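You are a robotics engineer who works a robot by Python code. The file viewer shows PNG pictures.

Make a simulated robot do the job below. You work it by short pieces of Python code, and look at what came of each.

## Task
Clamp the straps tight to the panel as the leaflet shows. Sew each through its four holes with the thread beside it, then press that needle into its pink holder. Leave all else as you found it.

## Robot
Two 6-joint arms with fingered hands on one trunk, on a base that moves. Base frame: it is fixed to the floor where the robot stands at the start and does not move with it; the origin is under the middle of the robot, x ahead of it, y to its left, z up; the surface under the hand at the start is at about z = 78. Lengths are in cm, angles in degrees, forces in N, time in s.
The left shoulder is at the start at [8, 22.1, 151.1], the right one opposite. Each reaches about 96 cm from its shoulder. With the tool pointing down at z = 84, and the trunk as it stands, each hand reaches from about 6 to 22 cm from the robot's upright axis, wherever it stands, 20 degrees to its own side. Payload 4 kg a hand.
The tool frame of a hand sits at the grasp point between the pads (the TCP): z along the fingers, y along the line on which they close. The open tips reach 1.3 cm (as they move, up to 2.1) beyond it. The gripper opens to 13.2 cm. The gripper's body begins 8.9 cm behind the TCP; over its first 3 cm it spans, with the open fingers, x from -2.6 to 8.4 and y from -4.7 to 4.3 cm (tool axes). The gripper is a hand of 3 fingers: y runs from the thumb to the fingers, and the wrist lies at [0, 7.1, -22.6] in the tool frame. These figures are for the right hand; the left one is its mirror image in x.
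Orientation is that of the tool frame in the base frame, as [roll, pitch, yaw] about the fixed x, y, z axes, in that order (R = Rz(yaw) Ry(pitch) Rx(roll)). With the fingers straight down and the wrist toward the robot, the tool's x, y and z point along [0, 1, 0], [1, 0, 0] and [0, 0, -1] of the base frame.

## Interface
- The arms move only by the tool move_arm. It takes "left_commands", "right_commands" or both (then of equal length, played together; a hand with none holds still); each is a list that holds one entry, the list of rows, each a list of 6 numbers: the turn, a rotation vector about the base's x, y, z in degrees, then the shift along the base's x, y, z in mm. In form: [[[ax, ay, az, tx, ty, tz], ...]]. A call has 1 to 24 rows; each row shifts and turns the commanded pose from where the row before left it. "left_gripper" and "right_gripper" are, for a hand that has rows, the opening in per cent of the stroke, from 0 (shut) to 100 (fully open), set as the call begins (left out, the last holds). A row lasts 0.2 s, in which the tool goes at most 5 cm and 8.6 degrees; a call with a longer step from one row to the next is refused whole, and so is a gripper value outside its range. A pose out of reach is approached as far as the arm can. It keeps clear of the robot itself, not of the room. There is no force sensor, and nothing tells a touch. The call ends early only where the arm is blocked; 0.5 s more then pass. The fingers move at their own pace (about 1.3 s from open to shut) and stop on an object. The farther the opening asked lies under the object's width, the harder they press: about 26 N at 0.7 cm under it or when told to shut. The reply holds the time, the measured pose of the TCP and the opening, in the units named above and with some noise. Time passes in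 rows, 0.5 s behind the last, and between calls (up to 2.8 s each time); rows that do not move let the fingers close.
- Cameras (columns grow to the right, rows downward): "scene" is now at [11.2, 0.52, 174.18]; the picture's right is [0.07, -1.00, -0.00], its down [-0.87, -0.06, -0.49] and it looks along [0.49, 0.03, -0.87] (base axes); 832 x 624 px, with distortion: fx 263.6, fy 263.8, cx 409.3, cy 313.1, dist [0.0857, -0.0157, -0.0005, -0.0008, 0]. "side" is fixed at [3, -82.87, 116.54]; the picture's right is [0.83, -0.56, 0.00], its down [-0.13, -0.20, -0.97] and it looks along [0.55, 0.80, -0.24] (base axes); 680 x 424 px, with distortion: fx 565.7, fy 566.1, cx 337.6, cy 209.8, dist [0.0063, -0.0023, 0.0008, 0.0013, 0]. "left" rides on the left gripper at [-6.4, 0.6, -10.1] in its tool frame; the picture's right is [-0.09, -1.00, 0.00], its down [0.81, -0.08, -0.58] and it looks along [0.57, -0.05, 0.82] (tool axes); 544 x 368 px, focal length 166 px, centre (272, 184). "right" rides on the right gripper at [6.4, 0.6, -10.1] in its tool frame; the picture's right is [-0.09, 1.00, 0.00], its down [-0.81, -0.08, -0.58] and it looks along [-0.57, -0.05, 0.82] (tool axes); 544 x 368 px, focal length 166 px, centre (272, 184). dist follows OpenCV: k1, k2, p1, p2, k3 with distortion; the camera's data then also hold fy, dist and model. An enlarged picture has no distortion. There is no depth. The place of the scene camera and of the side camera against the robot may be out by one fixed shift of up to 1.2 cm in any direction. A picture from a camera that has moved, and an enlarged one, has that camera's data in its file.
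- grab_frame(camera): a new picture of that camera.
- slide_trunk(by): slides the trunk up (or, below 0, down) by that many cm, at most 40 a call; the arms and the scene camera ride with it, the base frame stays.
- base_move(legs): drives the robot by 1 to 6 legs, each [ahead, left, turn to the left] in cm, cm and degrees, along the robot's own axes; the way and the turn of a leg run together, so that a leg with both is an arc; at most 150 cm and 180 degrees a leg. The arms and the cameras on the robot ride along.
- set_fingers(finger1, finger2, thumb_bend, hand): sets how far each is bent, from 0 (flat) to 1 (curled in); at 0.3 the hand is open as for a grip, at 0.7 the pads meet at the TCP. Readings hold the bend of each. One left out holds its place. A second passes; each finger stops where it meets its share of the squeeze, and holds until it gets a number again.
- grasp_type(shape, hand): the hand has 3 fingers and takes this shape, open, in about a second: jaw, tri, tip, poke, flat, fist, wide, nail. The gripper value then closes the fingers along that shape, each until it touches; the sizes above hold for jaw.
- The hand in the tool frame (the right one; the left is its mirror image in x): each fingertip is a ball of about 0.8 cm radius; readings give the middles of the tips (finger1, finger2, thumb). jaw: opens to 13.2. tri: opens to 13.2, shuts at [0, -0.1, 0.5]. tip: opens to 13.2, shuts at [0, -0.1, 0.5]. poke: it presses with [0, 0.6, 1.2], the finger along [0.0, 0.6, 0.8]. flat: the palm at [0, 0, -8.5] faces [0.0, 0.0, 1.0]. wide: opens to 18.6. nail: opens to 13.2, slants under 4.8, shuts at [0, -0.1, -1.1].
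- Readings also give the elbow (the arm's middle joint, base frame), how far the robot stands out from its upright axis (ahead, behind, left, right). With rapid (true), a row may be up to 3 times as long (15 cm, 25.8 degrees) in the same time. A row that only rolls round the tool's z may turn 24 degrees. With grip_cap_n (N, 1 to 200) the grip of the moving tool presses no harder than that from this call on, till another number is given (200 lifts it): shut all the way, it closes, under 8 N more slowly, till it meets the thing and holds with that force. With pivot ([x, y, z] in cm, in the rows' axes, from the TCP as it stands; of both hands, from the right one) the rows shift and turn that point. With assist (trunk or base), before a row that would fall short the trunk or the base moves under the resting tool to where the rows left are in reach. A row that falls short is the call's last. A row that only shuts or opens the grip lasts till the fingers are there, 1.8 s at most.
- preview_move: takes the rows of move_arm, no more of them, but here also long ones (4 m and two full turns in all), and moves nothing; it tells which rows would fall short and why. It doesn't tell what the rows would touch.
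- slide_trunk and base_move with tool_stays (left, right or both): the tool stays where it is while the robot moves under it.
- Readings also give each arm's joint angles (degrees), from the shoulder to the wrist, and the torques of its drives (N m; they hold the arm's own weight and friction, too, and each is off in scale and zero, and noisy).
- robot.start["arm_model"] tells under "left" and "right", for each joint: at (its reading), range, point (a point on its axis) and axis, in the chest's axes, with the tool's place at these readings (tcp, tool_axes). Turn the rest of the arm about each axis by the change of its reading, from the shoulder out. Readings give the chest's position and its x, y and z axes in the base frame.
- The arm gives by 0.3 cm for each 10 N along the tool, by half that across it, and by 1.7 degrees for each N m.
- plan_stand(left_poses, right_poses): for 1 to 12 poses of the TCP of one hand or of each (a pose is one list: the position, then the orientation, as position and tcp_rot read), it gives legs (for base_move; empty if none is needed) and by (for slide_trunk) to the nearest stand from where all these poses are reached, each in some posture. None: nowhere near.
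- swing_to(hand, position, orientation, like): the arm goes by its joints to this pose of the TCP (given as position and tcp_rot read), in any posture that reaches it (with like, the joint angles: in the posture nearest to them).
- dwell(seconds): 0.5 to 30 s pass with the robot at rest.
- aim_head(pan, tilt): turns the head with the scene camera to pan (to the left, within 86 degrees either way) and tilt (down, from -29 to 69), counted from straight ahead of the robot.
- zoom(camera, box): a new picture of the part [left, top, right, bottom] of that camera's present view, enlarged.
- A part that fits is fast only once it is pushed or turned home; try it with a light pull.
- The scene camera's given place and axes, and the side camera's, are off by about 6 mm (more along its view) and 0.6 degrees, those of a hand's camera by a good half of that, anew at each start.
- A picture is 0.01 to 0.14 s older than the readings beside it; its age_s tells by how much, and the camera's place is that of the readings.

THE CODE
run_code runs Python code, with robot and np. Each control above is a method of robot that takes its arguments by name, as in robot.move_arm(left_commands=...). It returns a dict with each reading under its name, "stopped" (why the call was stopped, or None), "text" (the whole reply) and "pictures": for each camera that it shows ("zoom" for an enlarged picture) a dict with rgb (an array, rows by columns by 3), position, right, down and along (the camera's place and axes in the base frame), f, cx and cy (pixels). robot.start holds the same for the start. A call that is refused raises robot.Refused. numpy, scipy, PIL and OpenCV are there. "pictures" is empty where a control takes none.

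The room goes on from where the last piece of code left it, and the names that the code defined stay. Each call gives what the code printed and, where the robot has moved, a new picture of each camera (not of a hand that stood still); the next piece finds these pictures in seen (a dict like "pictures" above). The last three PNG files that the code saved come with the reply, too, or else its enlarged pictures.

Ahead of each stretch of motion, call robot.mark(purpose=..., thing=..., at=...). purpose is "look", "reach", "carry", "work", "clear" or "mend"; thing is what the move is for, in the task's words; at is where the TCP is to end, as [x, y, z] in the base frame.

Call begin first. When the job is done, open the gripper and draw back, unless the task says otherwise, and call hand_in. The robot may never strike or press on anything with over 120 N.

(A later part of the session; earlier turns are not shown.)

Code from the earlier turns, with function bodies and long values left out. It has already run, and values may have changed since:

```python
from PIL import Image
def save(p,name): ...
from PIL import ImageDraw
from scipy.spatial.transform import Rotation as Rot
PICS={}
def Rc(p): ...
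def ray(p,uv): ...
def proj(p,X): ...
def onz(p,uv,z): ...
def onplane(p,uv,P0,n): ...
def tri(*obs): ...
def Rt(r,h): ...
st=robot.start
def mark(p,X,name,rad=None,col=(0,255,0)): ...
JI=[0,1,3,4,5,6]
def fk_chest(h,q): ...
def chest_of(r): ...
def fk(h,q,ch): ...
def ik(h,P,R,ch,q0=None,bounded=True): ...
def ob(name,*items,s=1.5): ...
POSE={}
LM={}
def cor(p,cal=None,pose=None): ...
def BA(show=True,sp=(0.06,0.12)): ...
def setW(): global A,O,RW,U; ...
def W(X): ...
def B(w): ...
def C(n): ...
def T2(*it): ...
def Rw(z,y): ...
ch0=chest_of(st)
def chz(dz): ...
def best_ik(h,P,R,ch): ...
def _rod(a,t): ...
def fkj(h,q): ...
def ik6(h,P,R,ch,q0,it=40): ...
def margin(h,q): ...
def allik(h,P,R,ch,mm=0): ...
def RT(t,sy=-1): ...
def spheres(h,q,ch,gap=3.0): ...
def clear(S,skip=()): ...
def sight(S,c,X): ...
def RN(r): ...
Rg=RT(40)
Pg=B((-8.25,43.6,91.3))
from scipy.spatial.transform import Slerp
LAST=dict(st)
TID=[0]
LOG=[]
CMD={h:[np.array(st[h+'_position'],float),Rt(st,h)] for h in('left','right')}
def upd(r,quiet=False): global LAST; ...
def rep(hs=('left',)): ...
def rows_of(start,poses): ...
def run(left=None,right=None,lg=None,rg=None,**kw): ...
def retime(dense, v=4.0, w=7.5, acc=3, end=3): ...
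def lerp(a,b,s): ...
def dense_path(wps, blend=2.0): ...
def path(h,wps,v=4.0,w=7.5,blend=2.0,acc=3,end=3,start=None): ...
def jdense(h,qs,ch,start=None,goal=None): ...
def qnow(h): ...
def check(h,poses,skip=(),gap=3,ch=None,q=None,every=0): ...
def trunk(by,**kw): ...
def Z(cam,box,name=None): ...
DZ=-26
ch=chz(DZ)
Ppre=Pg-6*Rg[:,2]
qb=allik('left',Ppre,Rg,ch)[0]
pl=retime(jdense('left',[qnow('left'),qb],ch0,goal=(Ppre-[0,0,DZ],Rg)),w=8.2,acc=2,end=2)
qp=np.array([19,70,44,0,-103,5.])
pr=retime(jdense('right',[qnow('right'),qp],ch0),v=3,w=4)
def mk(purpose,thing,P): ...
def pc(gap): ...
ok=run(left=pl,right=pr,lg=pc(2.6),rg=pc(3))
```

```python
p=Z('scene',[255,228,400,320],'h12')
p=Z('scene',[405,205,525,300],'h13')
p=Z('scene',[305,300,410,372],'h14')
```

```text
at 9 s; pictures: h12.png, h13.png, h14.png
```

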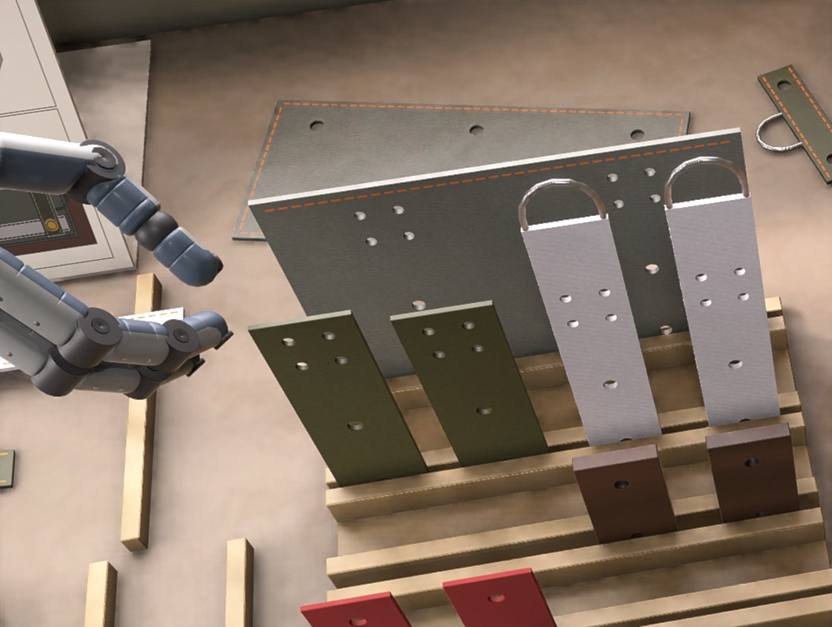

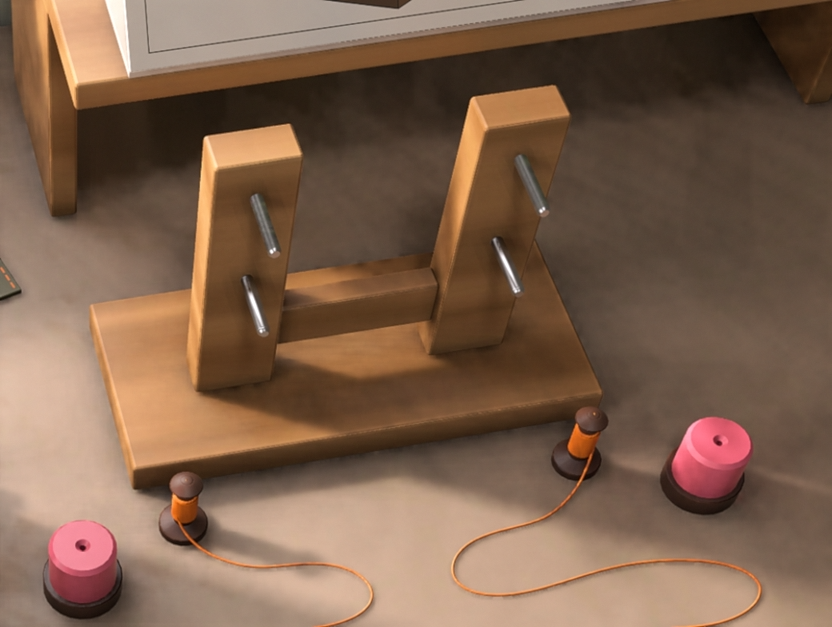

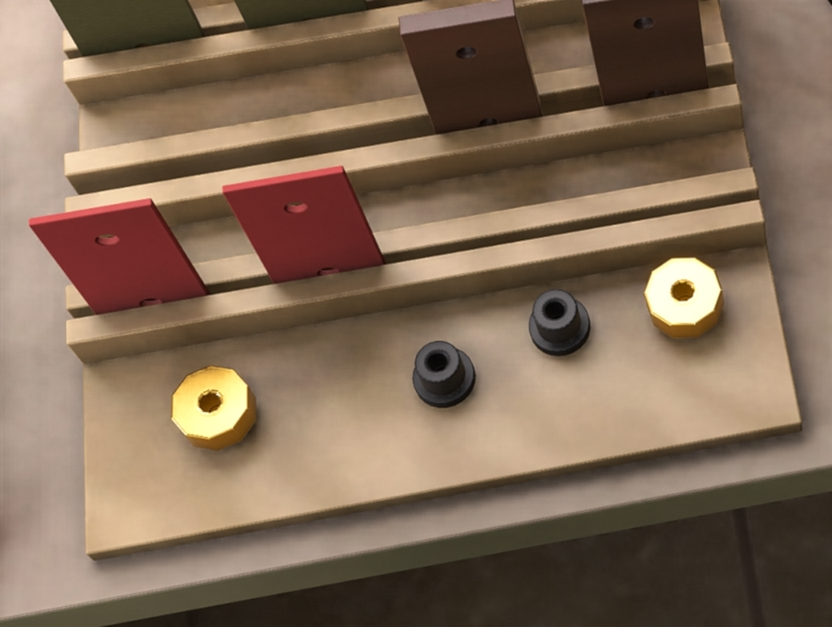

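```python
for n,uv in dict(gL_UL=(289,342),gL_UR=(329,336),gL_LL=(302,366),gL_LR=(341,360),gL_pin=(355,426),gR_UL=(429,331),gR_UR=(469,325),gR_LL=(439,355),gR_LR=(477,348.5),
  sL_UL=(566,299),sL_UR=(604,293),sL_LL=(573,324),sL_LR=(611,317.5),sL_pin=(610,385),sR_UL=(701,277),sR_UR=(739.5,271),sR_LL=(706,302),sR_LR=(743.5,296.5),sR_pin=(735,364),
  pan_UR=(650,172),pan_LR=(656,198),pan_pinU=(653,269),pan_pinL=(666,330),bL_pin=(622,484),bR_pin=(753,462),gp1=(637,134),tab1=(784,85),pan2_UL=(360,216),pan2_LL=(372,241)).items(): ob(n,('h12',uv),s=1)
ob('pan2_UL',('s15',(478,289)),s=1);ob('pan2_LL',('s15',(478,316)),s=1)
for n,uv in dict(LUt=(274,253),LLt=(263,332),RUt=(544,212),RLt=(518,291),Lfl=(217,170),Lfr=(302,154),Rfl=(486,130),Rfr=(570,116),Rbl=(470,97),holdL=(82,545),holdR=(717,440),spoolL=(186,480),spoolR=(595,412)).items(): ob(n,('h13',uv),s=2)
for n,uv in dict(nutL=(210,401),nutR=(682,290),capL=(437,361),capR=(554,308),rL_pin=(107,240),rR_pin=(295,207)).items(): ob(n,('h14',uv),s=1.5)
def tipsW(h,r=None):
    r=r or LAST; return np.array(r[h+'_position'])+np.array(r[h+'_fingertips'])@Rt(r,h).T
BA(False)
def overlay(pn,names=None,extra=None,rad=None,out=None,scale=1):
    p=C(pn);im=Image.fromarray(np.asarray(p['rgb']).astype(np.uint8))
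    if scale!=1: im=im.resize((im.width*scale,im.height*scale),Image.BICUBIC)
    d=ImageDraw.Draw(im)
    items=[(n,LM[n],None) for n in(names or [])]+[('',x,rad) for x in(extra if extra is not None else [])]
    for n,x,rr in items:
        dep=(x-p['position'])@p['along']
        if dep<=0: continue
        u,v=(proj(p,x)+.5)*scale-.5;c=(0,255,0)
        d.line([u-4,v,u+4,v],fill=c); d.line([u,v-4,u,v+4],fill=c)
        if n: d.text((u+5,v-10),n,fill=(255,255,0))
        if rr: r_=scale*rr*p['f']/dep; d.ellipse([u-r_,v-r_,u+r_,v+r_],outline=c)
    im.save((out or pn+'_o')+'.png')
overlay('l5',['pan2_UL','pan2_LL','rL_pin','rR_pin','nutL','gL_UL','gL_pin','gp2','holdL'],tipsW('left'),0.8,scale=2)
overlay('s15',None,tipsW('left'),0.8);overlay('h12',None,tipsW('left'),0.8)
print(POSE)
```

```text
rms 0.3588263852564748
scene [-0.598 -0.051 -0.495 -0.142 -0.483  0.77 ]
side [-0.331  0.256  0.55  -0.15  -0.116 -0.228]
left [-0.159  0.133 -0.085 -0.128 -0.119 -0.112]
right [-0.128  0.126 -0.221 -0.232  0.016 -0.202]
  worst t0_Lth ('left', 0) [-3.341 -3.078]
  worst t0_Lth ('side', 0) [-3.263 -3.072]
  worst pan_pinU ('left', 0) [ 6.632 -1.124]
  worst pan_UR ('left', 0) [5.825 3.118]
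  worst spoolR ('right', 0) [-1.094  1.631]
{('left', 0): array([ 0.003,  0.004,  0.011,  0.026, -0.034,  0.02 ]), ('right', 0): array([-0.007,  0.002,  0.014, -0.047,  0.026,  0.038]), ('scene', 0): array([ 0.003,  0.005,  0.009,  0.021, -0.018, -0.003]), ('scene', 2): array([-0.006, -0.   , -0.005,  0.017,  0.029, -0.015])}
at 9 s; pictures: l5_o.png, s15_o.png, h12_o.png
```

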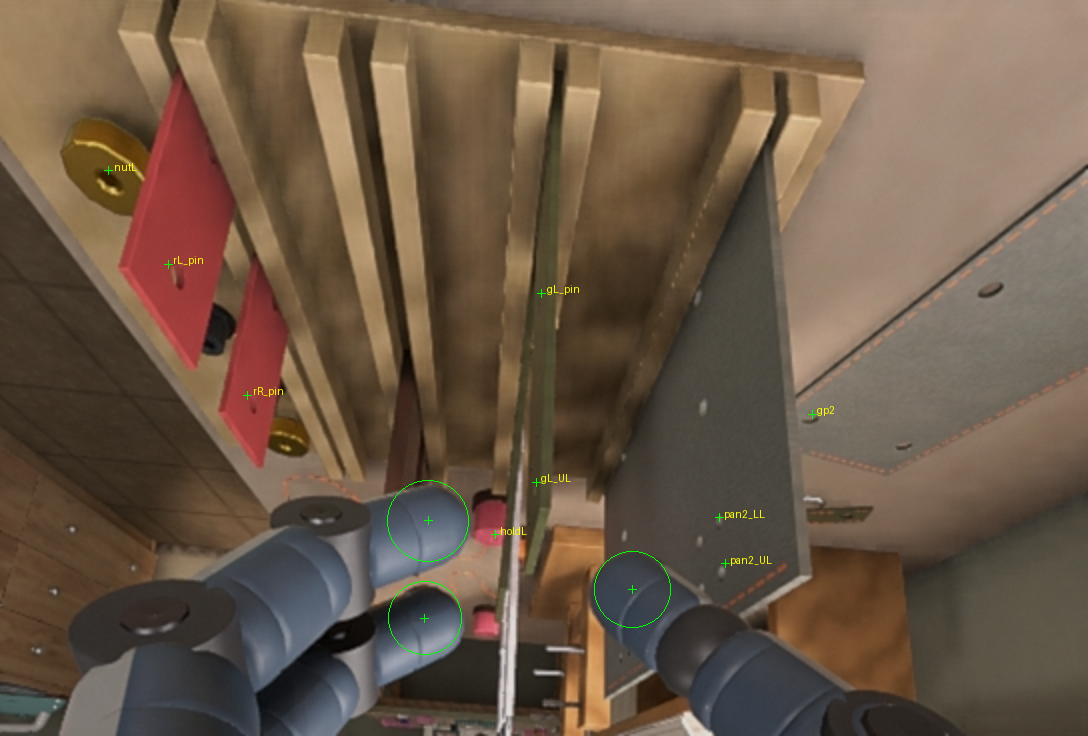

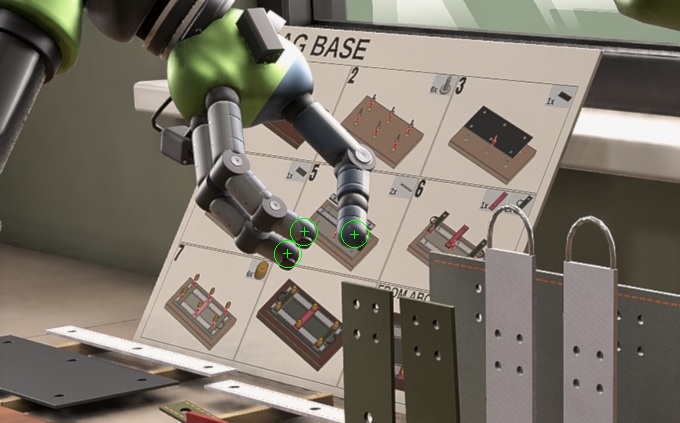

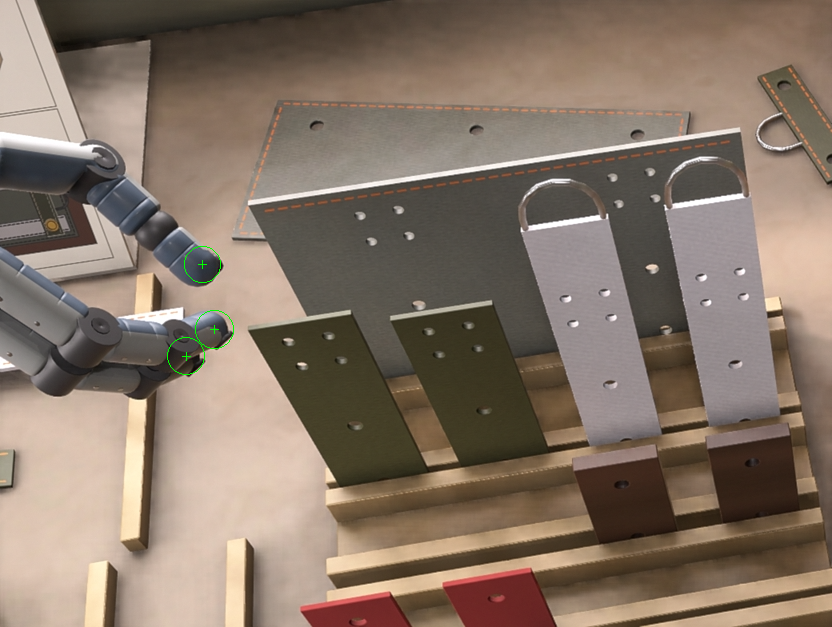

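```python
def totool(h,X,r=None):
    r=r or LAST; return (np.array(X)-np.array(r[h+'_position']))@Rt(r,h)
for n,a,b in[('th knuckle disc',(363,157),(101,158)),('th distal',(351,193),(154,231)),('f knuckle disc',(237,161),(100,327)),('f distal disc',(274,207),(183,338)),('box2',(262,35),None)]:
    if b: X,e=tri((C('s15'),a),(C('h12'),b));print(n,totool('left',X),e)
p=Z('left',[110,130,430,345],'l6')
P0=np.array(LAST['left_position']);R0=Rt(LAST,'left')
for n,uv,x in[('f knuckle disc',(72,307),-2.3),('f distal',(160,258),-2.1)]: print(n,totool('left',onplane(C('l5'),uv,P0+R0[:,0]*x,R0[:,0])))
Z('left',[255,95,365,185],'l7');Z('left',[140,30,230,145],'l8')
```

```text
th knuckle disc [ 0.588 -5.126 -4.493] [0.004 0.004]
th distal [ 0.538 -2.697 -1.982] [0.201 0.201]
f knuckle disc [ 1.741  4.691 -4.409] [0.035 0.035]
f distal disc [ 1.7    3.714 -1.095] [0.004 0.004]
f knuckle disc [-2.3    4.618 -4.769]
f distal [-2.1    3.55  -1.555]
at 9 s; pictures: l6.png, l7.png, l8.png
```

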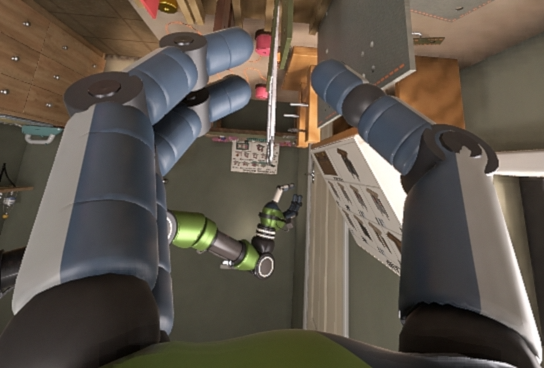

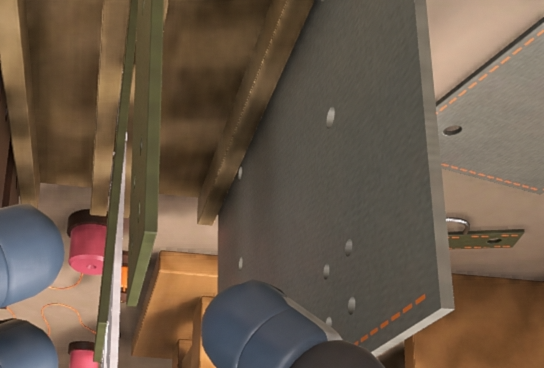

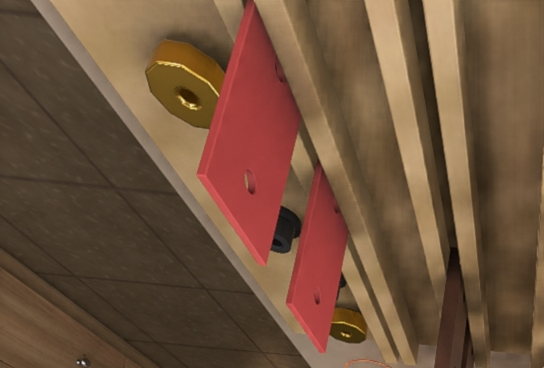

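```python
def spheres(h,q,ch,gap=3.0):
    p,R,Ps,Ax=fkj(h,q); T=lambda x:ch[0]+np.array(x)@ch[1].T
    p=T(p);R=ch[1]@R;Ps=T(Ps);S=[]
    def seg(a,b,r0,r1,n,tag):
        for s in np.linspace(0,1,n): S.append((a+(b-a)*s,r0+(r1-r0)*s,tag))
    seg(Ps[1],Ps[2],7,6,8,'upper');seg(Ps[2],Ps[2],7.5,7.5,1,'elbow');seg(Ps[3],Ps[4],5.5,4,7,'fore');seg(Ps[4],Ps[4],6.0,6.0,1,'wrist')
    t=lambda v:p+R@np.array(v,float); m=1 if h=='right' else -1
    seg(Ps[4],t([0,1.2,-15]),4.2,3.8,4,'flange')
    for y in(-1.8,1.5): seg(t([0,y,-11.7]),t([0,y,-11.7]),3.0,3.0,1,'palm')
    seg(t([m*3.5,0.6,-11.5]),t([m*7,0.6,-11]),1.2,2.2,3,'cam');seg(t([-m*3.6,0,-14]),t([-m*3.6,0,-14]),2,2,1,'box')
    g=gap/2+0.82
    for x,sy,k in((1.2,1,4.0+0.33*g),(-1.2,1,4.0+0.33*g),(0,-1,4.4+0.33*g)):
        d=g+max(0.1,1.9-0.2*g)
        seg(t([x,sy*g,.47]),t([x,sy*d,-1.4]),0.85,1.0,3,'tip');seg(t([x,sy*d,-1.4]),t([x,sy*k,-4.6]),1.0,1.15,3,'finger');seg(t([x,sy*k,-4.6]),t([x,sy*3.0,-9]),1.1,1.1,3,'finger')
    return np.array([s[0] for s in S]),np.array([s[1] for s in S]),[s[2] for s in S]
ob('nutL',('l8',(189,98)),s=2);ob('pan2_UL',('l7',(351,305)),s=2);ob('pan2_LL',('l7',(349,247)),s=2);ob('gp2',('l7',(452,130)),s=2);ob('holdL',('l7',(92,267)),s=2);ob('tab1',('l7',(494,241)),s=3)
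BA(False);print(POSE[('left',2)])
def campose(h,pn):
    # hand pose implied by the corrected picture pose
    p=PICS[pn];po=POSE.get(p['key'],np.zeros(6));return po
def anchor(h,gain=1.0):
    CMD[h]=list(lerp(tuple(CMD[h]),(np.array(LAST[h+'_position'],float),Rt(LAST,h)),gain))
anchor('left');anchor('right')
def tipat(w,R): return B(w)-R[:,2]*0.47
Pg=tipat((-8.2,43.62,90.3),Rg)
p=path('left',[(Pg-3*Rg[:,2],Rg),(Pg,Rg)],v=2.5)
check('left',p,gap=2.6)
mk('reach','left backing strip',Pg)
run(left=p);rep()
run(left=[tuple(CMD['left'])],lg=0);rep();print(LAST['left_fingertips'],LAST['left_bend'])
Z('left',[200,60,350,230],'a');Z('side',[195,140,308,250],'b')
```

```text
rms 0.3645798179756722
scene [-0.577 -0.144 -0.403 -0.175 -0.474  0.796]
side [-0.318  0.173  0.678 -0.174 -0.108 -0.175]
left [-0.172  0.073 -0.105 -0.006 -0.071 -0.074]
right [-0.127  0.147 -0.231 -0.238 -0.01  -0.208]
  worst t0_Lth ('left', 0) [-3.601 -2.962]
  worst t0_Lth ('side', 0) [-3.435 -2.591]
  worst pan_pinU ('left', 0) [ 6.735 -1.166]
  worst pan_UR ('left', 0) [6.18  2.684]
  worst spoolR ('right', 0) [-1.111  1.656]
[-0.003  0.008 -0.034  0.081  0.011  0.   ]
left 5 rows; ikerr 0.0 joint margin (np.float64(4.6), 4, array([  32.,   11.,  118.,   42.,  -91., -167.])) max step 3 end q [  32.   11.  118.   42.  -91. -167.] 
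   clear [(1.0, 'r_gL', 'tip', 2), (1.3, 'r_pan', 'finger', 4), (2.8, 'r_gR', 'tip', 4)]
left t 10.9 W [-8.169 44.113 90.59 ] meas-cmd [ 0.031  0.19  -0.07 ] [ 0.2 -0.2 -0.1] gap 2.57 q [  32.   11.  118.   42.  -91. -168.]
left t 12.5 W [-8.181 44.105 90.57 ] meas-cmd [ 0.019  0.183 -0.09 ] [ 0.2 -0.2 -0.1] gap 0.0 q [  32.   11.  118.   42.  -91. -168.]
[[-1.22, 0.79, 0.54], [1.16, 0.71, 0.54], [0.01, -0.56, 0.31]] [0.7, 0.7, 0.72]
at 13 s; pictures: scene, left, side, a.png, b.png
```

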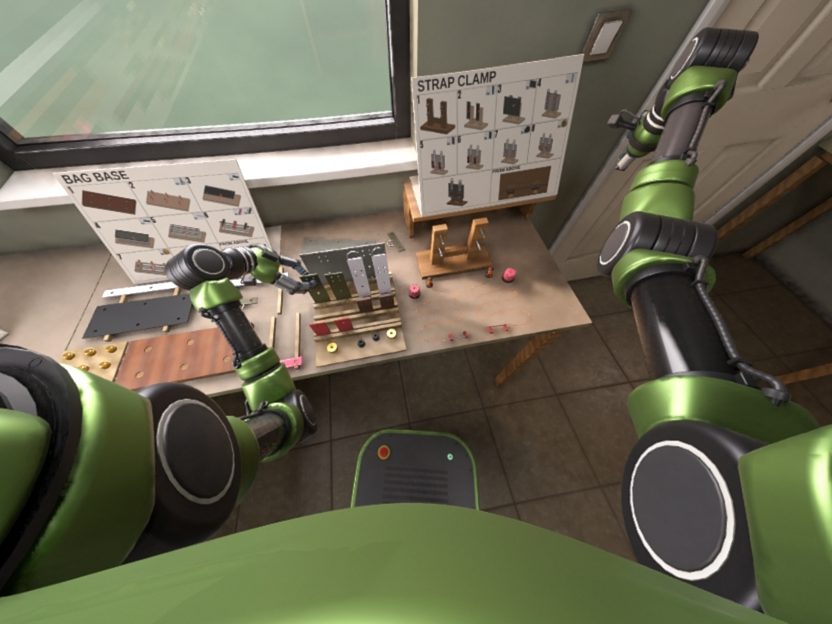

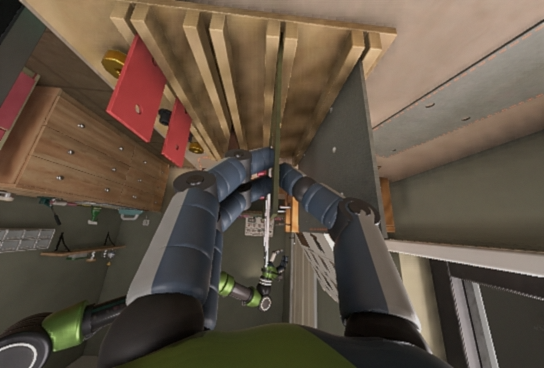

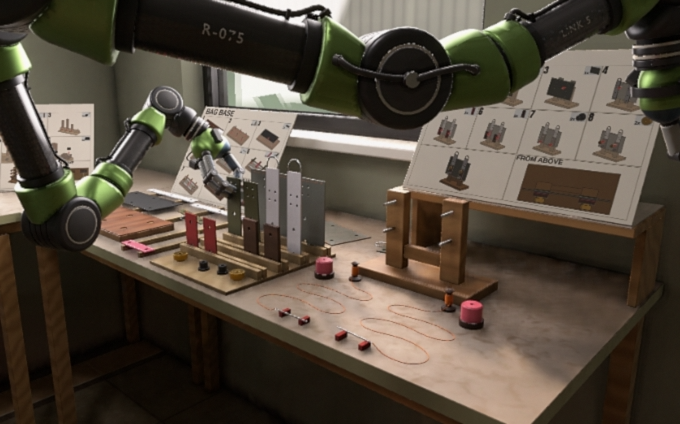

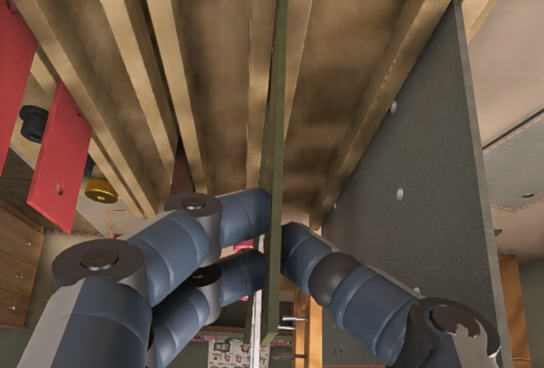

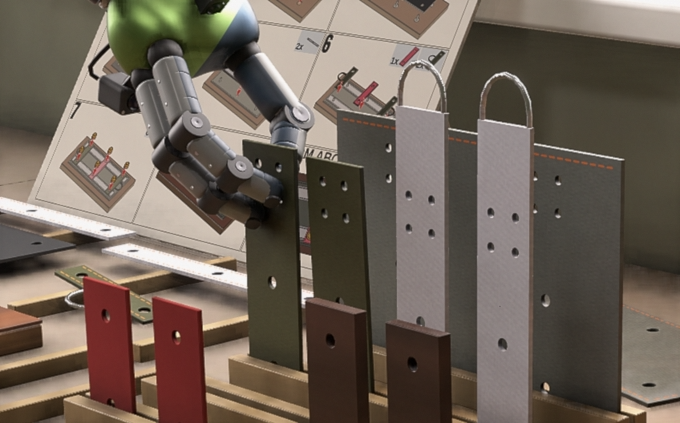

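```python
for n in('LUt','LLt','RUt','RLt','gL_pin','gR_UL','gR_LR','pan2_UL','pan2_LL','pan_UR','pan_pinU','pan_pinL'): print(n,W(LM[n]))
G=np.array(CMD['left'][0]);Rg=CMD['left'][1]
def dW(v): return RW@np.array(v,float)
tgt=W(LM['RUt'])+[-1.0,0,0.05]; d=tgt-W(LM['gL_pin']); print(d)
Pe=G+dW(d)
p=path('left',[(G+dW((0,0,5)),Rg),(G+dW((-4.5,-1,12.5)),Rg),(G+dW((-4.5,-28,12.5)),Rg),(Pe+dW((-3,2,0.5)),Rg),(Pe,Rg)],v=4,blend=[2,4,8,2],acc=4,end=4)
check('left',p,gap=0.3,skip=('r_gL',))
mk('carry','right backing strip',Pe)
run(left=p);rep();print(LAST['left_fingertips'])
def zoomat(cam,X,half,name):
    base=seen_now(cam);c=proj(cor(base),X);dep=np.linalg.norm(X-base['position'])
    hw=half*base['f']/((X-base['position'])@base['along']);H,Wd=base['rgb'].shape[:2]
    hw=max(hw,H/12)
    x0,x1=c[0]-hw*Wd/H,c[0]+hw*Wd/H;y0,y1=c[1]-hw,c[1]+hw
    return Z(cam,[max(0,x0),max(0,y0),min(Wd,x1),min(H,y1)],name)
_SN={}
def seen_now(cam):
    if (cam,TID[0]) not in _SN:
        p=dict(robot.grab_frame(camera=cam)['pictures'][cam]);p['cam']=cam;p['key']=(cam,TID[0]);_SN[(cam,TID[0])]=p
    return _SN[(cam,TID[0])]
X=B((-3.5,-6,91.5))
zoomat('side',X,6,'s');zoomat('scene',X,5,'h');zoomat('left',X,6,'l')
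```

```text
LUt [-3.479  5.991 92.479]
LLt [-3.445  6.026 87.464]
RUt [-3.475 -6.04  92.494]
RLt [-3.445 -6.02  87.516]
gL_pin [-8.429 43.566 85.253]
gR_UL [-8.939 38.104 92.163]
gR_LR [-8.884 36.329 90.342]
pan2_UL [-1.789 40.938 92.601]
pan2_LL [-1.826 40.934 90.854]
pan_UR [-1.682 27.121 92.571]
pan_pinU [-1.879 28.007 85.779]
pan_pinL [-2.055 28.006 80.794]
[  3.954 -49.606   7.291]
left 19 rows; ikerr 0.0 joint margin (np.float64(5.7), 0, array([  32.,   12.,  118.,   42.,  -92., -166.])) max step 7 end q [ -28.   38.   88.   -3.  -72. -124.] 
   clear [(1.8, 'r_pan', 'finger', 0), (2.6, 'r_gR', 'tip', 0), (3.6, 'r_sL', 'tip', 6), (3.6, 'r_sR', 'tip', 8)]
left t 17.7 W [-4.013 -5.612 97.81 ] meas-cmd [ 0.234  0.072 -0.141] [ 0.3 -0.2 -0.1] gap 0.0 q [ -28.   38.   89.   -4.  -73. -124.]
[[-1.17, 0.65, 0.45], [1.16, 0.71, 0.54], [0.01, -0.56, 0.31]]
at 18 s; pictures: scene, left, side, s.png, h.png, l.png
```

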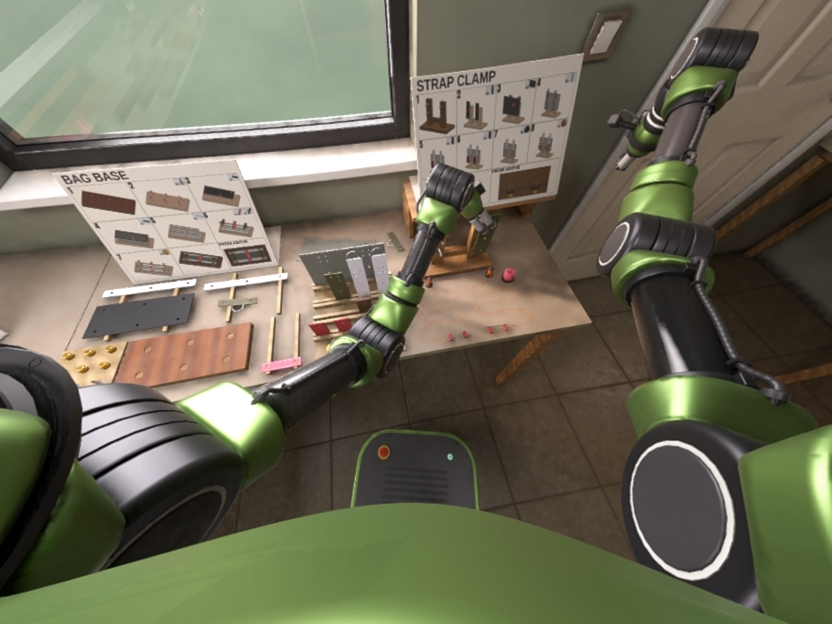

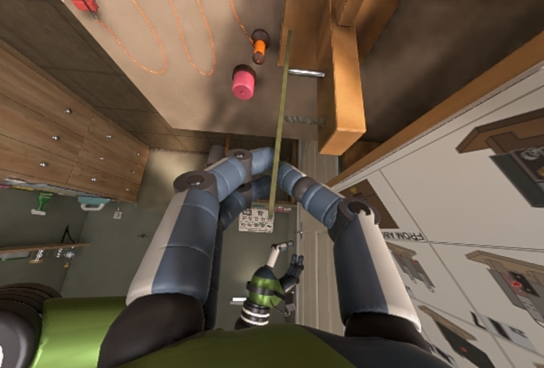

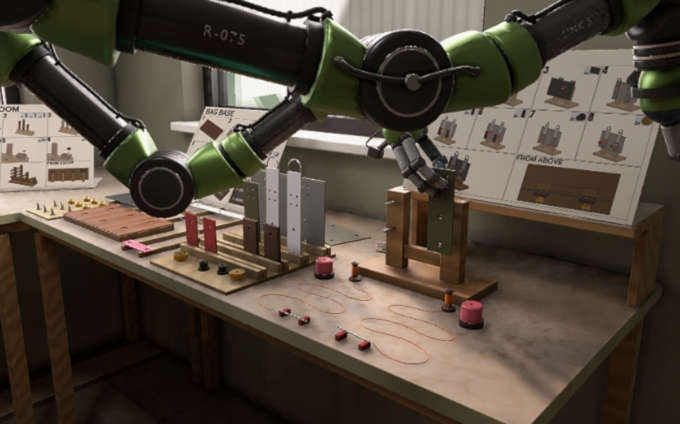

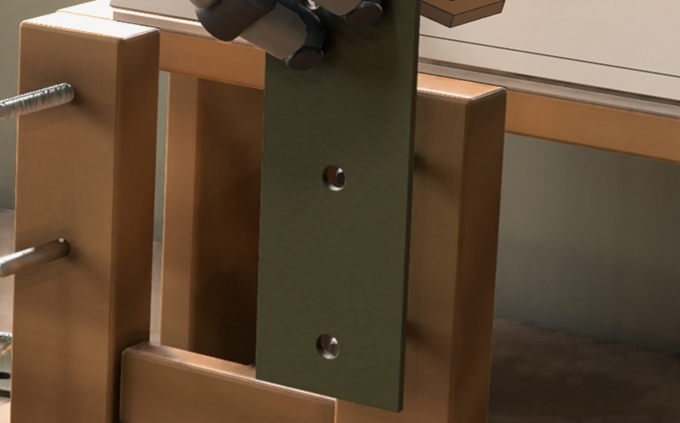

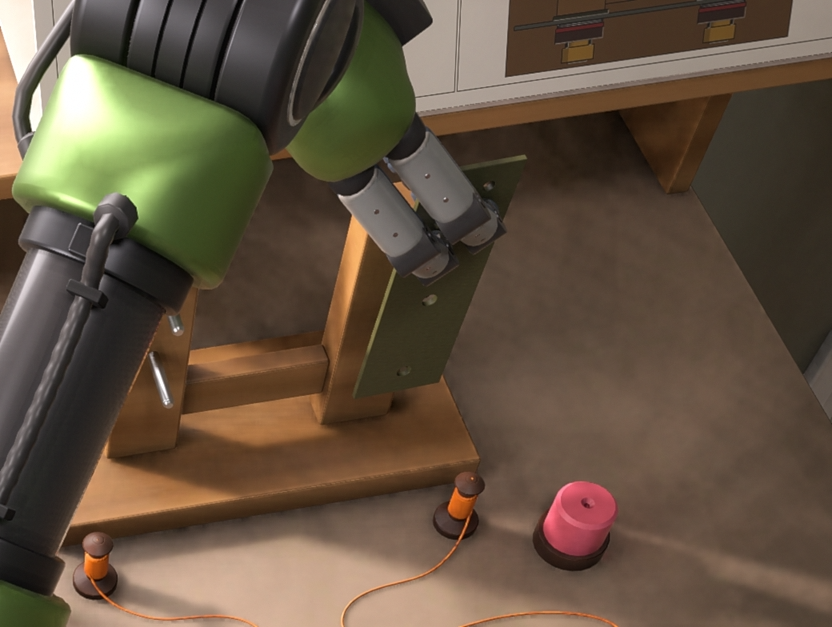

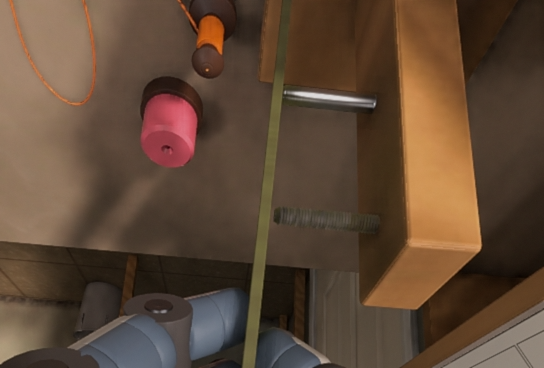

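```python
def circ(Xw,r,n=40,axis='a'):
    t=np.linspace(0,2*np.pi,n+1);e={'a':((0,1,0),(0,0,1)),'z':((1,0,0),(0,1,0))}[axis]
    return np.array([B(np.array(Xw)+r*(np.cos(x)*np.array(e[0])+np.sin(x)*np.array(e[1]))) for x in t])
def crops(items,name='crops',R=28,S=6):
    # items: (picname, centre uv or None, [ (polyline3d,colour) ])
    tiles=[]
    for pn,c,ls in items:
        p=C(pn);im=Image.fromarray(np.asarray(p['rgb']).astype(np.uint8))
        if c is None: c=np.atleast_2d(proj(p,ls[0][0])).mean(0)
        x0,y0=int(round(c[0]))-R,int(round(c[1]))-R
        t=im.crop((x0,y0,x0+2*R,y0+2*R));a=np.asarray(t).astype(float);g=min(3.0,235/max(np.percentile(a,99),1));t=Image.fromarray(np.clip(a*g,0,255).astype(np.uint8)).resize((2*R*S,2*R*S),Image.BICUBIC);d=ImageDraw.Draw(t)
        for L,col in ls:
            uv=(np.atleast_2d(proj(p,L))-[x0,y0]+.5)*S-.5
            for u,v in uv: d.ellipse([u-1,v-1,u+1,v+1],fill=col)
        for k in range(0,2*R):
            if (x0+k)%10==0: d.line([(k+.5)*S,0,(k+.5)*S,6],fill=(255,255,0));d.text(((k+.5)*S-8,7),str(x0+k),fill=(255,255,0))
            if (y0+k)%10==0: d.line([0,(k+.5)*S,6,(k+.5)*S],fill=(255,255,0));d.text((8,(k+.5)*S-5),str(y0+k),fill=(255,255,0))
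        tiles.append(t)
    n=len(tiles);cols=min(n,4) if n!=4 else 2;rows=-(-n//cols);w=tiles[0].width
    out=Image.new('RGB',(cols*w,rows*w))
    for i,t in enumerate(tiles): out.paste(t,((i%cols)*w,(i//cols)*w))
    out.save(name+'.png')
GR=(0,255,0);RD_=(255,0,0)
hU,e1=T2(('s',(333,178)),('h',(429.5,300)));hL,e2=T2(('s',(327.5,346)),('h',(403.5,371)));print(hU,e1,hL,e2)
pU,pL=W(LM['RUt']),W(LM['RLt'])
crops([(pn,None,[(circ(h,.36),GR),(circ(q,.28,20),RD_)]) for pn in('s','h') for h,q in((hU,pU),(hL,pL))])
overlay('l',['RUt','RLt','Rfl','Rfr','Rbl','holdR','spoolR'],[B(hU),B(hL)],scale=2)
crops([('s1',None,[(circ(W(LM[n]),.28,20),RD_)]) for n in('LUt','LLt','RUt','RLt')],'c2')
```

```text
[-3.964 -6.033 92.591] [0.037 0.037] [-3.737 -5.961 87.594] [0.018 0.018]
at 18 s; pictures: crops.png, l_o.png, c2.png
```

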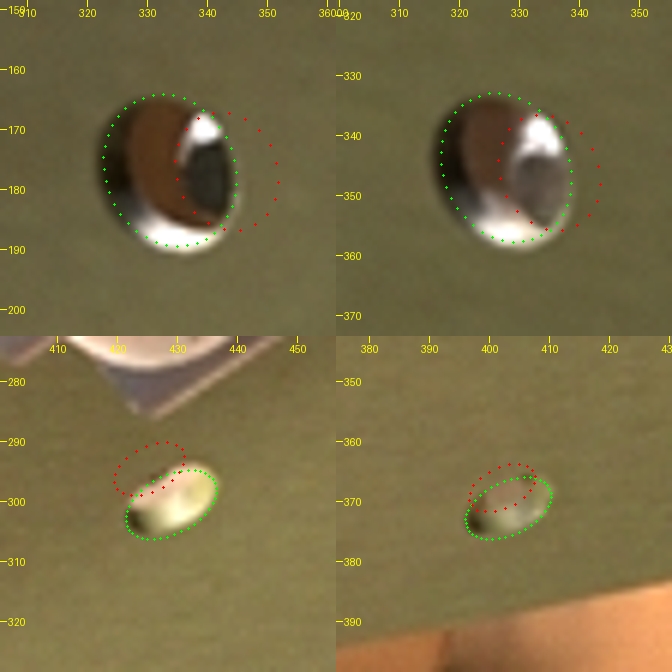

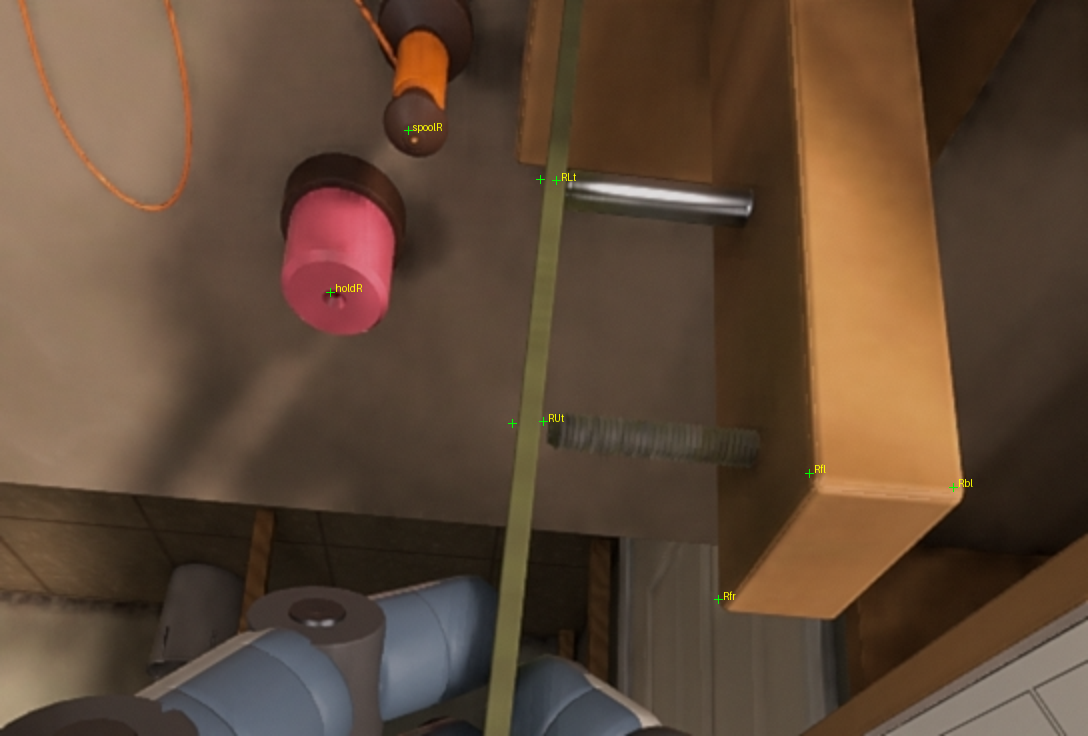

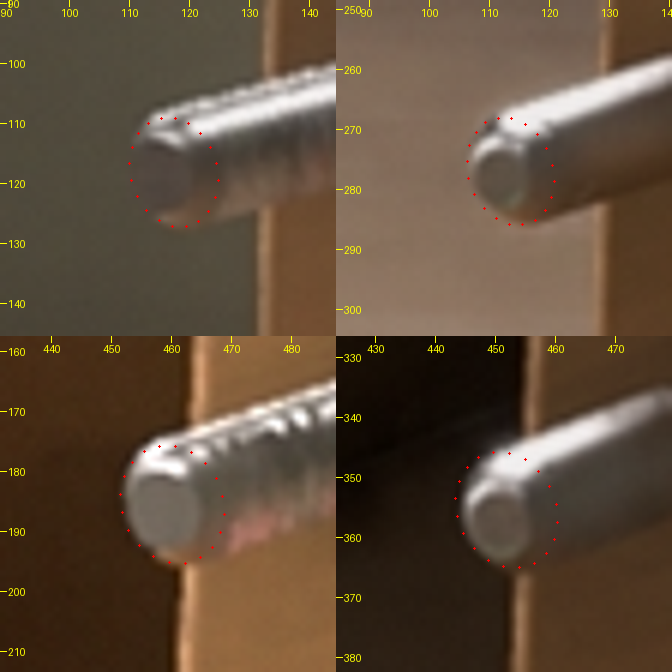

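```python
def fitmove(src,dst,pose,extra_rot=None):
    src=np.array([B(x) for x in src]);dst=np.array([B(x) for x in dst]);cs,cd=src.mean(0),dst.mean(0)
    if len(src)==2:
        a=src[1]-src[0];b=dst[1]-dst[0];a/=np.linalg.norm(a);b/=np.linalg.norm(b);Rr=Rot.from_rotvec(np.cross(a,b)).as_matrix()
    elif len(src)==1: Rr=np.eye(3)
    else: Rr=Rot.align_vectors(dst-cd,src-cs)[0].as_matrix()
    if extra_rot is not None: Rr=Rot.from_rotvec(RW@np.radians(extra_rot)).as_matrix()@Rr
    print('rot(a,u,z)',(RW.T@Rot.from_matrix(Rr).as_rotvec(degrees=True)).round(2),'shift',RW.T@(cd-cs))
    return (cd+Rr@(pose[0]-cs),Rr@pose[1])
PIN={'L':[np.array([0,6.0,92.48]),np.array([0,6.02,87.47])],'R':[np.array([0,-6.04,92.48]),np.array([0,-6.02,87.49])]}
def pins(s,a): return [x+[a,0,0] for x in PIN[s]]
for n,uv in dict(holdR=(167.5,149.5),spoolR=(207,70),Rfl=(408,243),Rfr=(363,304),Rbl=(481,249)).items(): ob(n,('l',uv),s=2)
hU=np.array([-3.964,-6.033,92.57]);hL=np.array([-3.737,-5.961,87.58])
P1=fitmove([hU,hL],pins('R',-3.76),CMD['left'])
P2=(P1[0]+dW((3.76-0.27,0,0)),P1[1])
mk('carry','right backing strip',P2[0])
p=[P1]+path('left',[P2],v=0.8,start=P1,acc=3,end=2)
run(left=p);rep()
X=B((-1,-6,92))
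zoomat('side',X,6,'s');zoomat('left',X+[0,0,2],7,'l')
```

```text
rot(a,u,z) [-0.6   2.6   0.01] shift [ 0.091 -0.033 -0.09 ]
left t 19.4 W [-0.181 -5.605 97.66 ] meas-cmd [ 0.127  0.03  -0.207] [ 0.3 -0.1 -0. ] gap 0.0 q [ -24.   43.   80.    0.  -70. -126.]
at 19 s; pictures: scene, left, side, s.png, l.png
```

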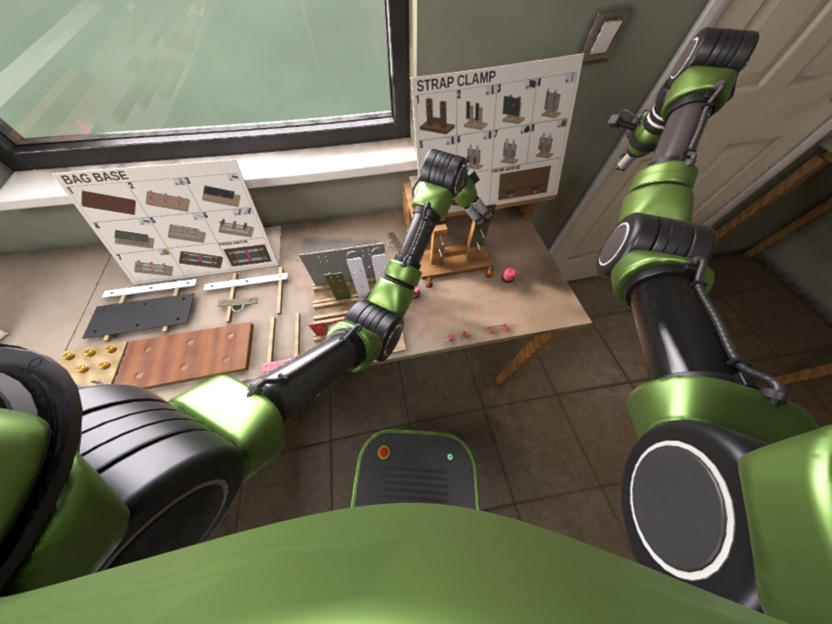

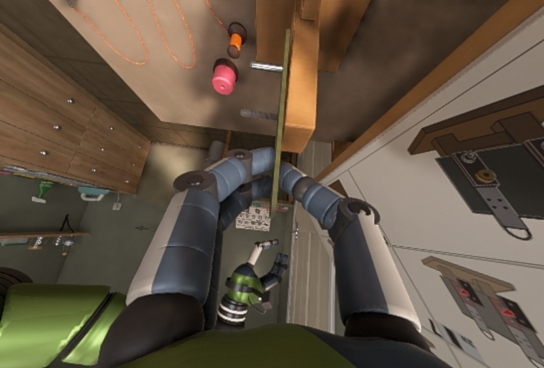

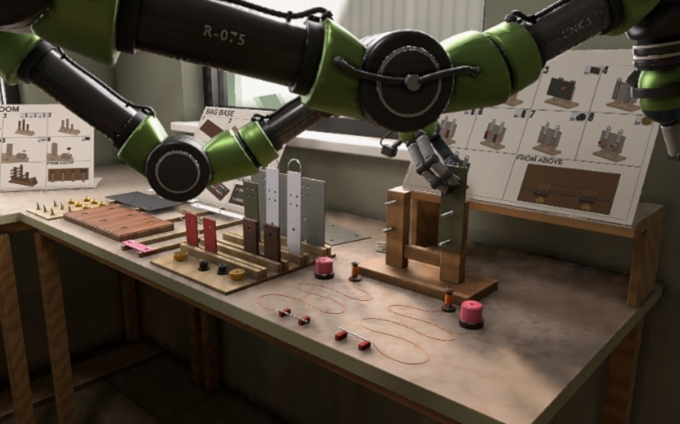

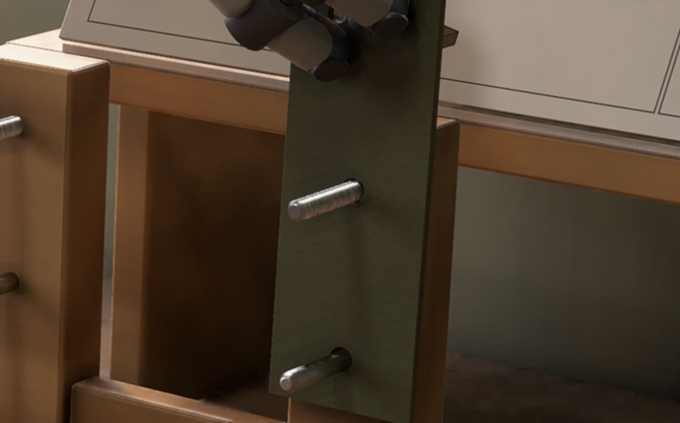

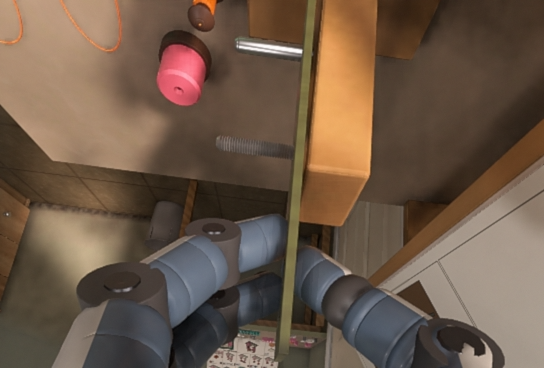

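```python
Rg2=Rot.from_rotvec(U*np.radians(2.0)).as_matrix()@RT(40)
P,R=CMD['left']
Pg=tipat((-8.78,37.15,90.35),Rg2)
mk('clear','right backing strip',P-5*R[:,2])
run(left=[(P,R)],lg=pc(2.6))
p=path('left',[(P-7.5*R[:,2],R),(B((-7,22,105)),Rg2),(B((-8.8,38,104)),Rg2),(Pg-7*Rg2[:,2],Rg2),(Pg-2.5*Rg2[:,2],Rg2)],v=4,blend=[3,6,4,3],acc=3,end=3)
check('left',p,gap=2.6,skip=('r_gL',))
mk('reach','left backing strip',Pg)
run(left=p);rep();anchor('left',0.8)
zoomat('left',B((-8.8,37.2,90)),6,'l');overlay('l',['gR_UL','gR_LL','sL_UL','pan2_UL','pan2_LL'],tipsW('left'),0.8,out='l')
```

```text
left 17 rows; ikerr 0.0 joint margin (np.float64(9.3), 11, array([  18.,   25.,  127.,   34., -106., -145.])) max step 7 end q [  25.   12.  121.   37.  -92. -160.] 
   clear [(0.8, 'r_gR', 'tip', 15), (1.1, 'r_pan', 'finger', 16), (3.2, 'postR', 'tip', 0), (3.2, 'r_sL', 'tip', 10)]
left t 24.6 W [-8.579 39.003 92.58 ] meas-cmd [ 0.122 -0.056 -0.044] [-0.   0.1  0.4] gap 2.56 q [  25.   12.  122.   37.  -93. -160.]
at 25 s; pictures: scene, left, side, l.png
```

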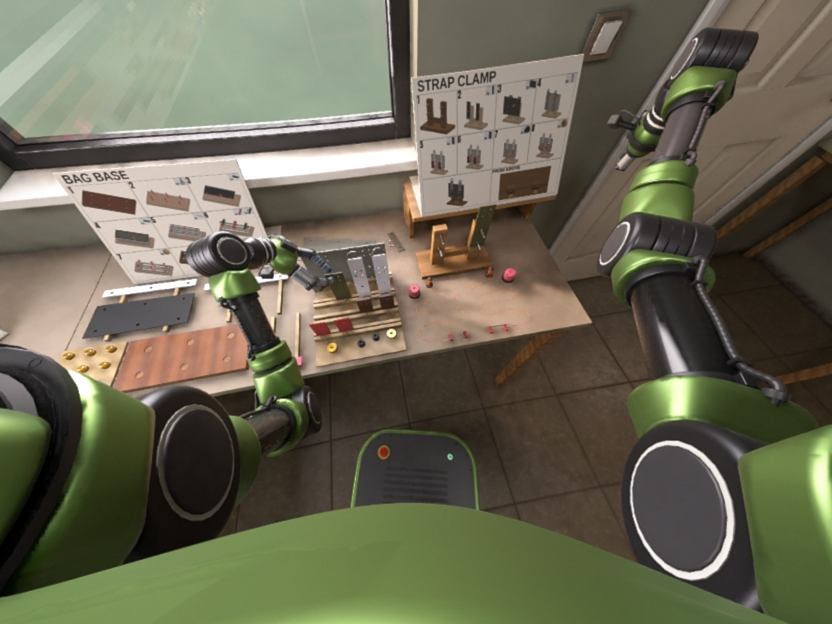

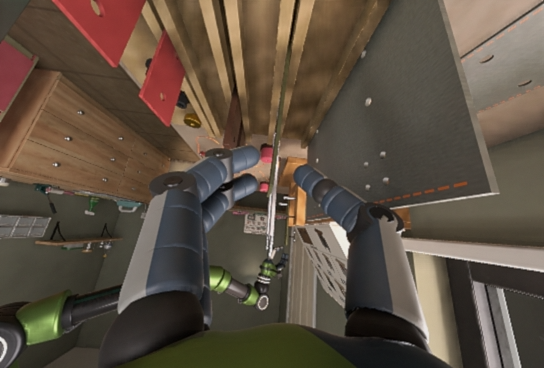

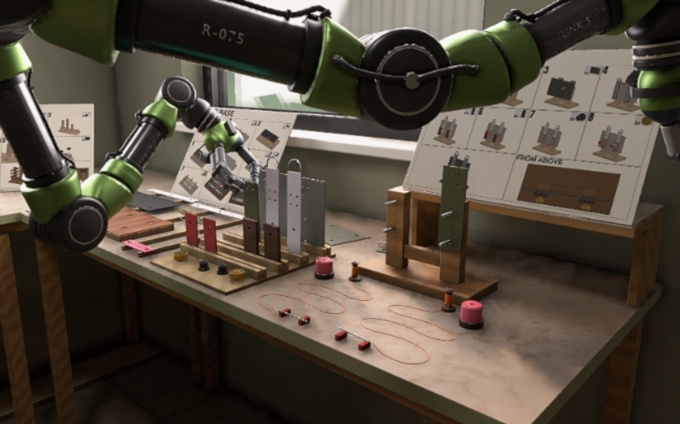

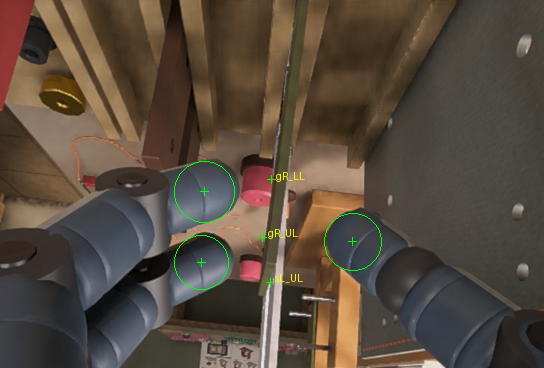

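```python
run(left=path('left',[(Pg,Rg2)],v=1.5,acc=1,end=2))
run(left=[tuple(CMD['left'])],lg=0,grip_cap_n=12);rep();print(LAST['left_fingertips'])
G,R=CMD['left'];G=G.copy()
d=np.array([-4.3,6.0,92.55])-np.array([-8.9,37.22,85.28]);Pe=G+dW(d)
p=path('left',[(G+dW((0,0,5)),R),(G+dW((-4.2,-1,12.3)),R),(G+dW((-4.2,-19,12.3)),R),(Pe+dW((-3,1.5,0.5)),R),(Pe,R)],v=4,blend=[2,4,6,2],acc=4,end=4)
check('left',p,gap=0.3,skip=('r_gL','r_gR'))
mk('carry','left backing strip',Pe)
run(left=p);rep();print(LAST['left_fingertips'])
X=B((-3.8,6,91))
zoomat('side',X,6,'s');zoomat('scene',X,5,'h');zoomat('left',X+[0,0,2],7,'l')
```

```text
left t 27.7 W [-8.745 37.612 90.68 ] meas-cmd [ 0.022  0.16  -0.03 ] [-0.  -0.3 -0.2] gap 0.0 q [  23.    9.  121.   36.  -89. -160.]
[[-1.26, 0.68, 0.47], [1.19, 0.83, 0.54], [0.03, -0.84, 0.34]]
left 15 rows; ikerr 0.0 joint margin (np.float64(7.8), 4, array([  20.,   19.,  135.,   36., -107., -145.])) max step 6 end q [ -17.   30.  103.    6.  -81. -132.] 
   clear [(0.9, 'r_pan', 'finger', 0), (1.4, 'r_sR', 'cam', 11), (2.6, 'r_sL', 'tip', 0), (3.6, 'postL', 'tip', 14)]
left t 31.6 W [-4.124  6.267 97.91 ] meas-cmd [ 0.043  0.035 -0.07 ] [ 0.2 -0.3 -0.1] gap 0.04 q [ -17.   30.  104.    6.  -82. -132.]
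[[-1.26, 0.68, 0.47], [1.2, 0.75, 0.39], [0.03, -0.84, 0.34]]
at 32 s; pictures: scene, left, side, s.png, h.png, l.png
```

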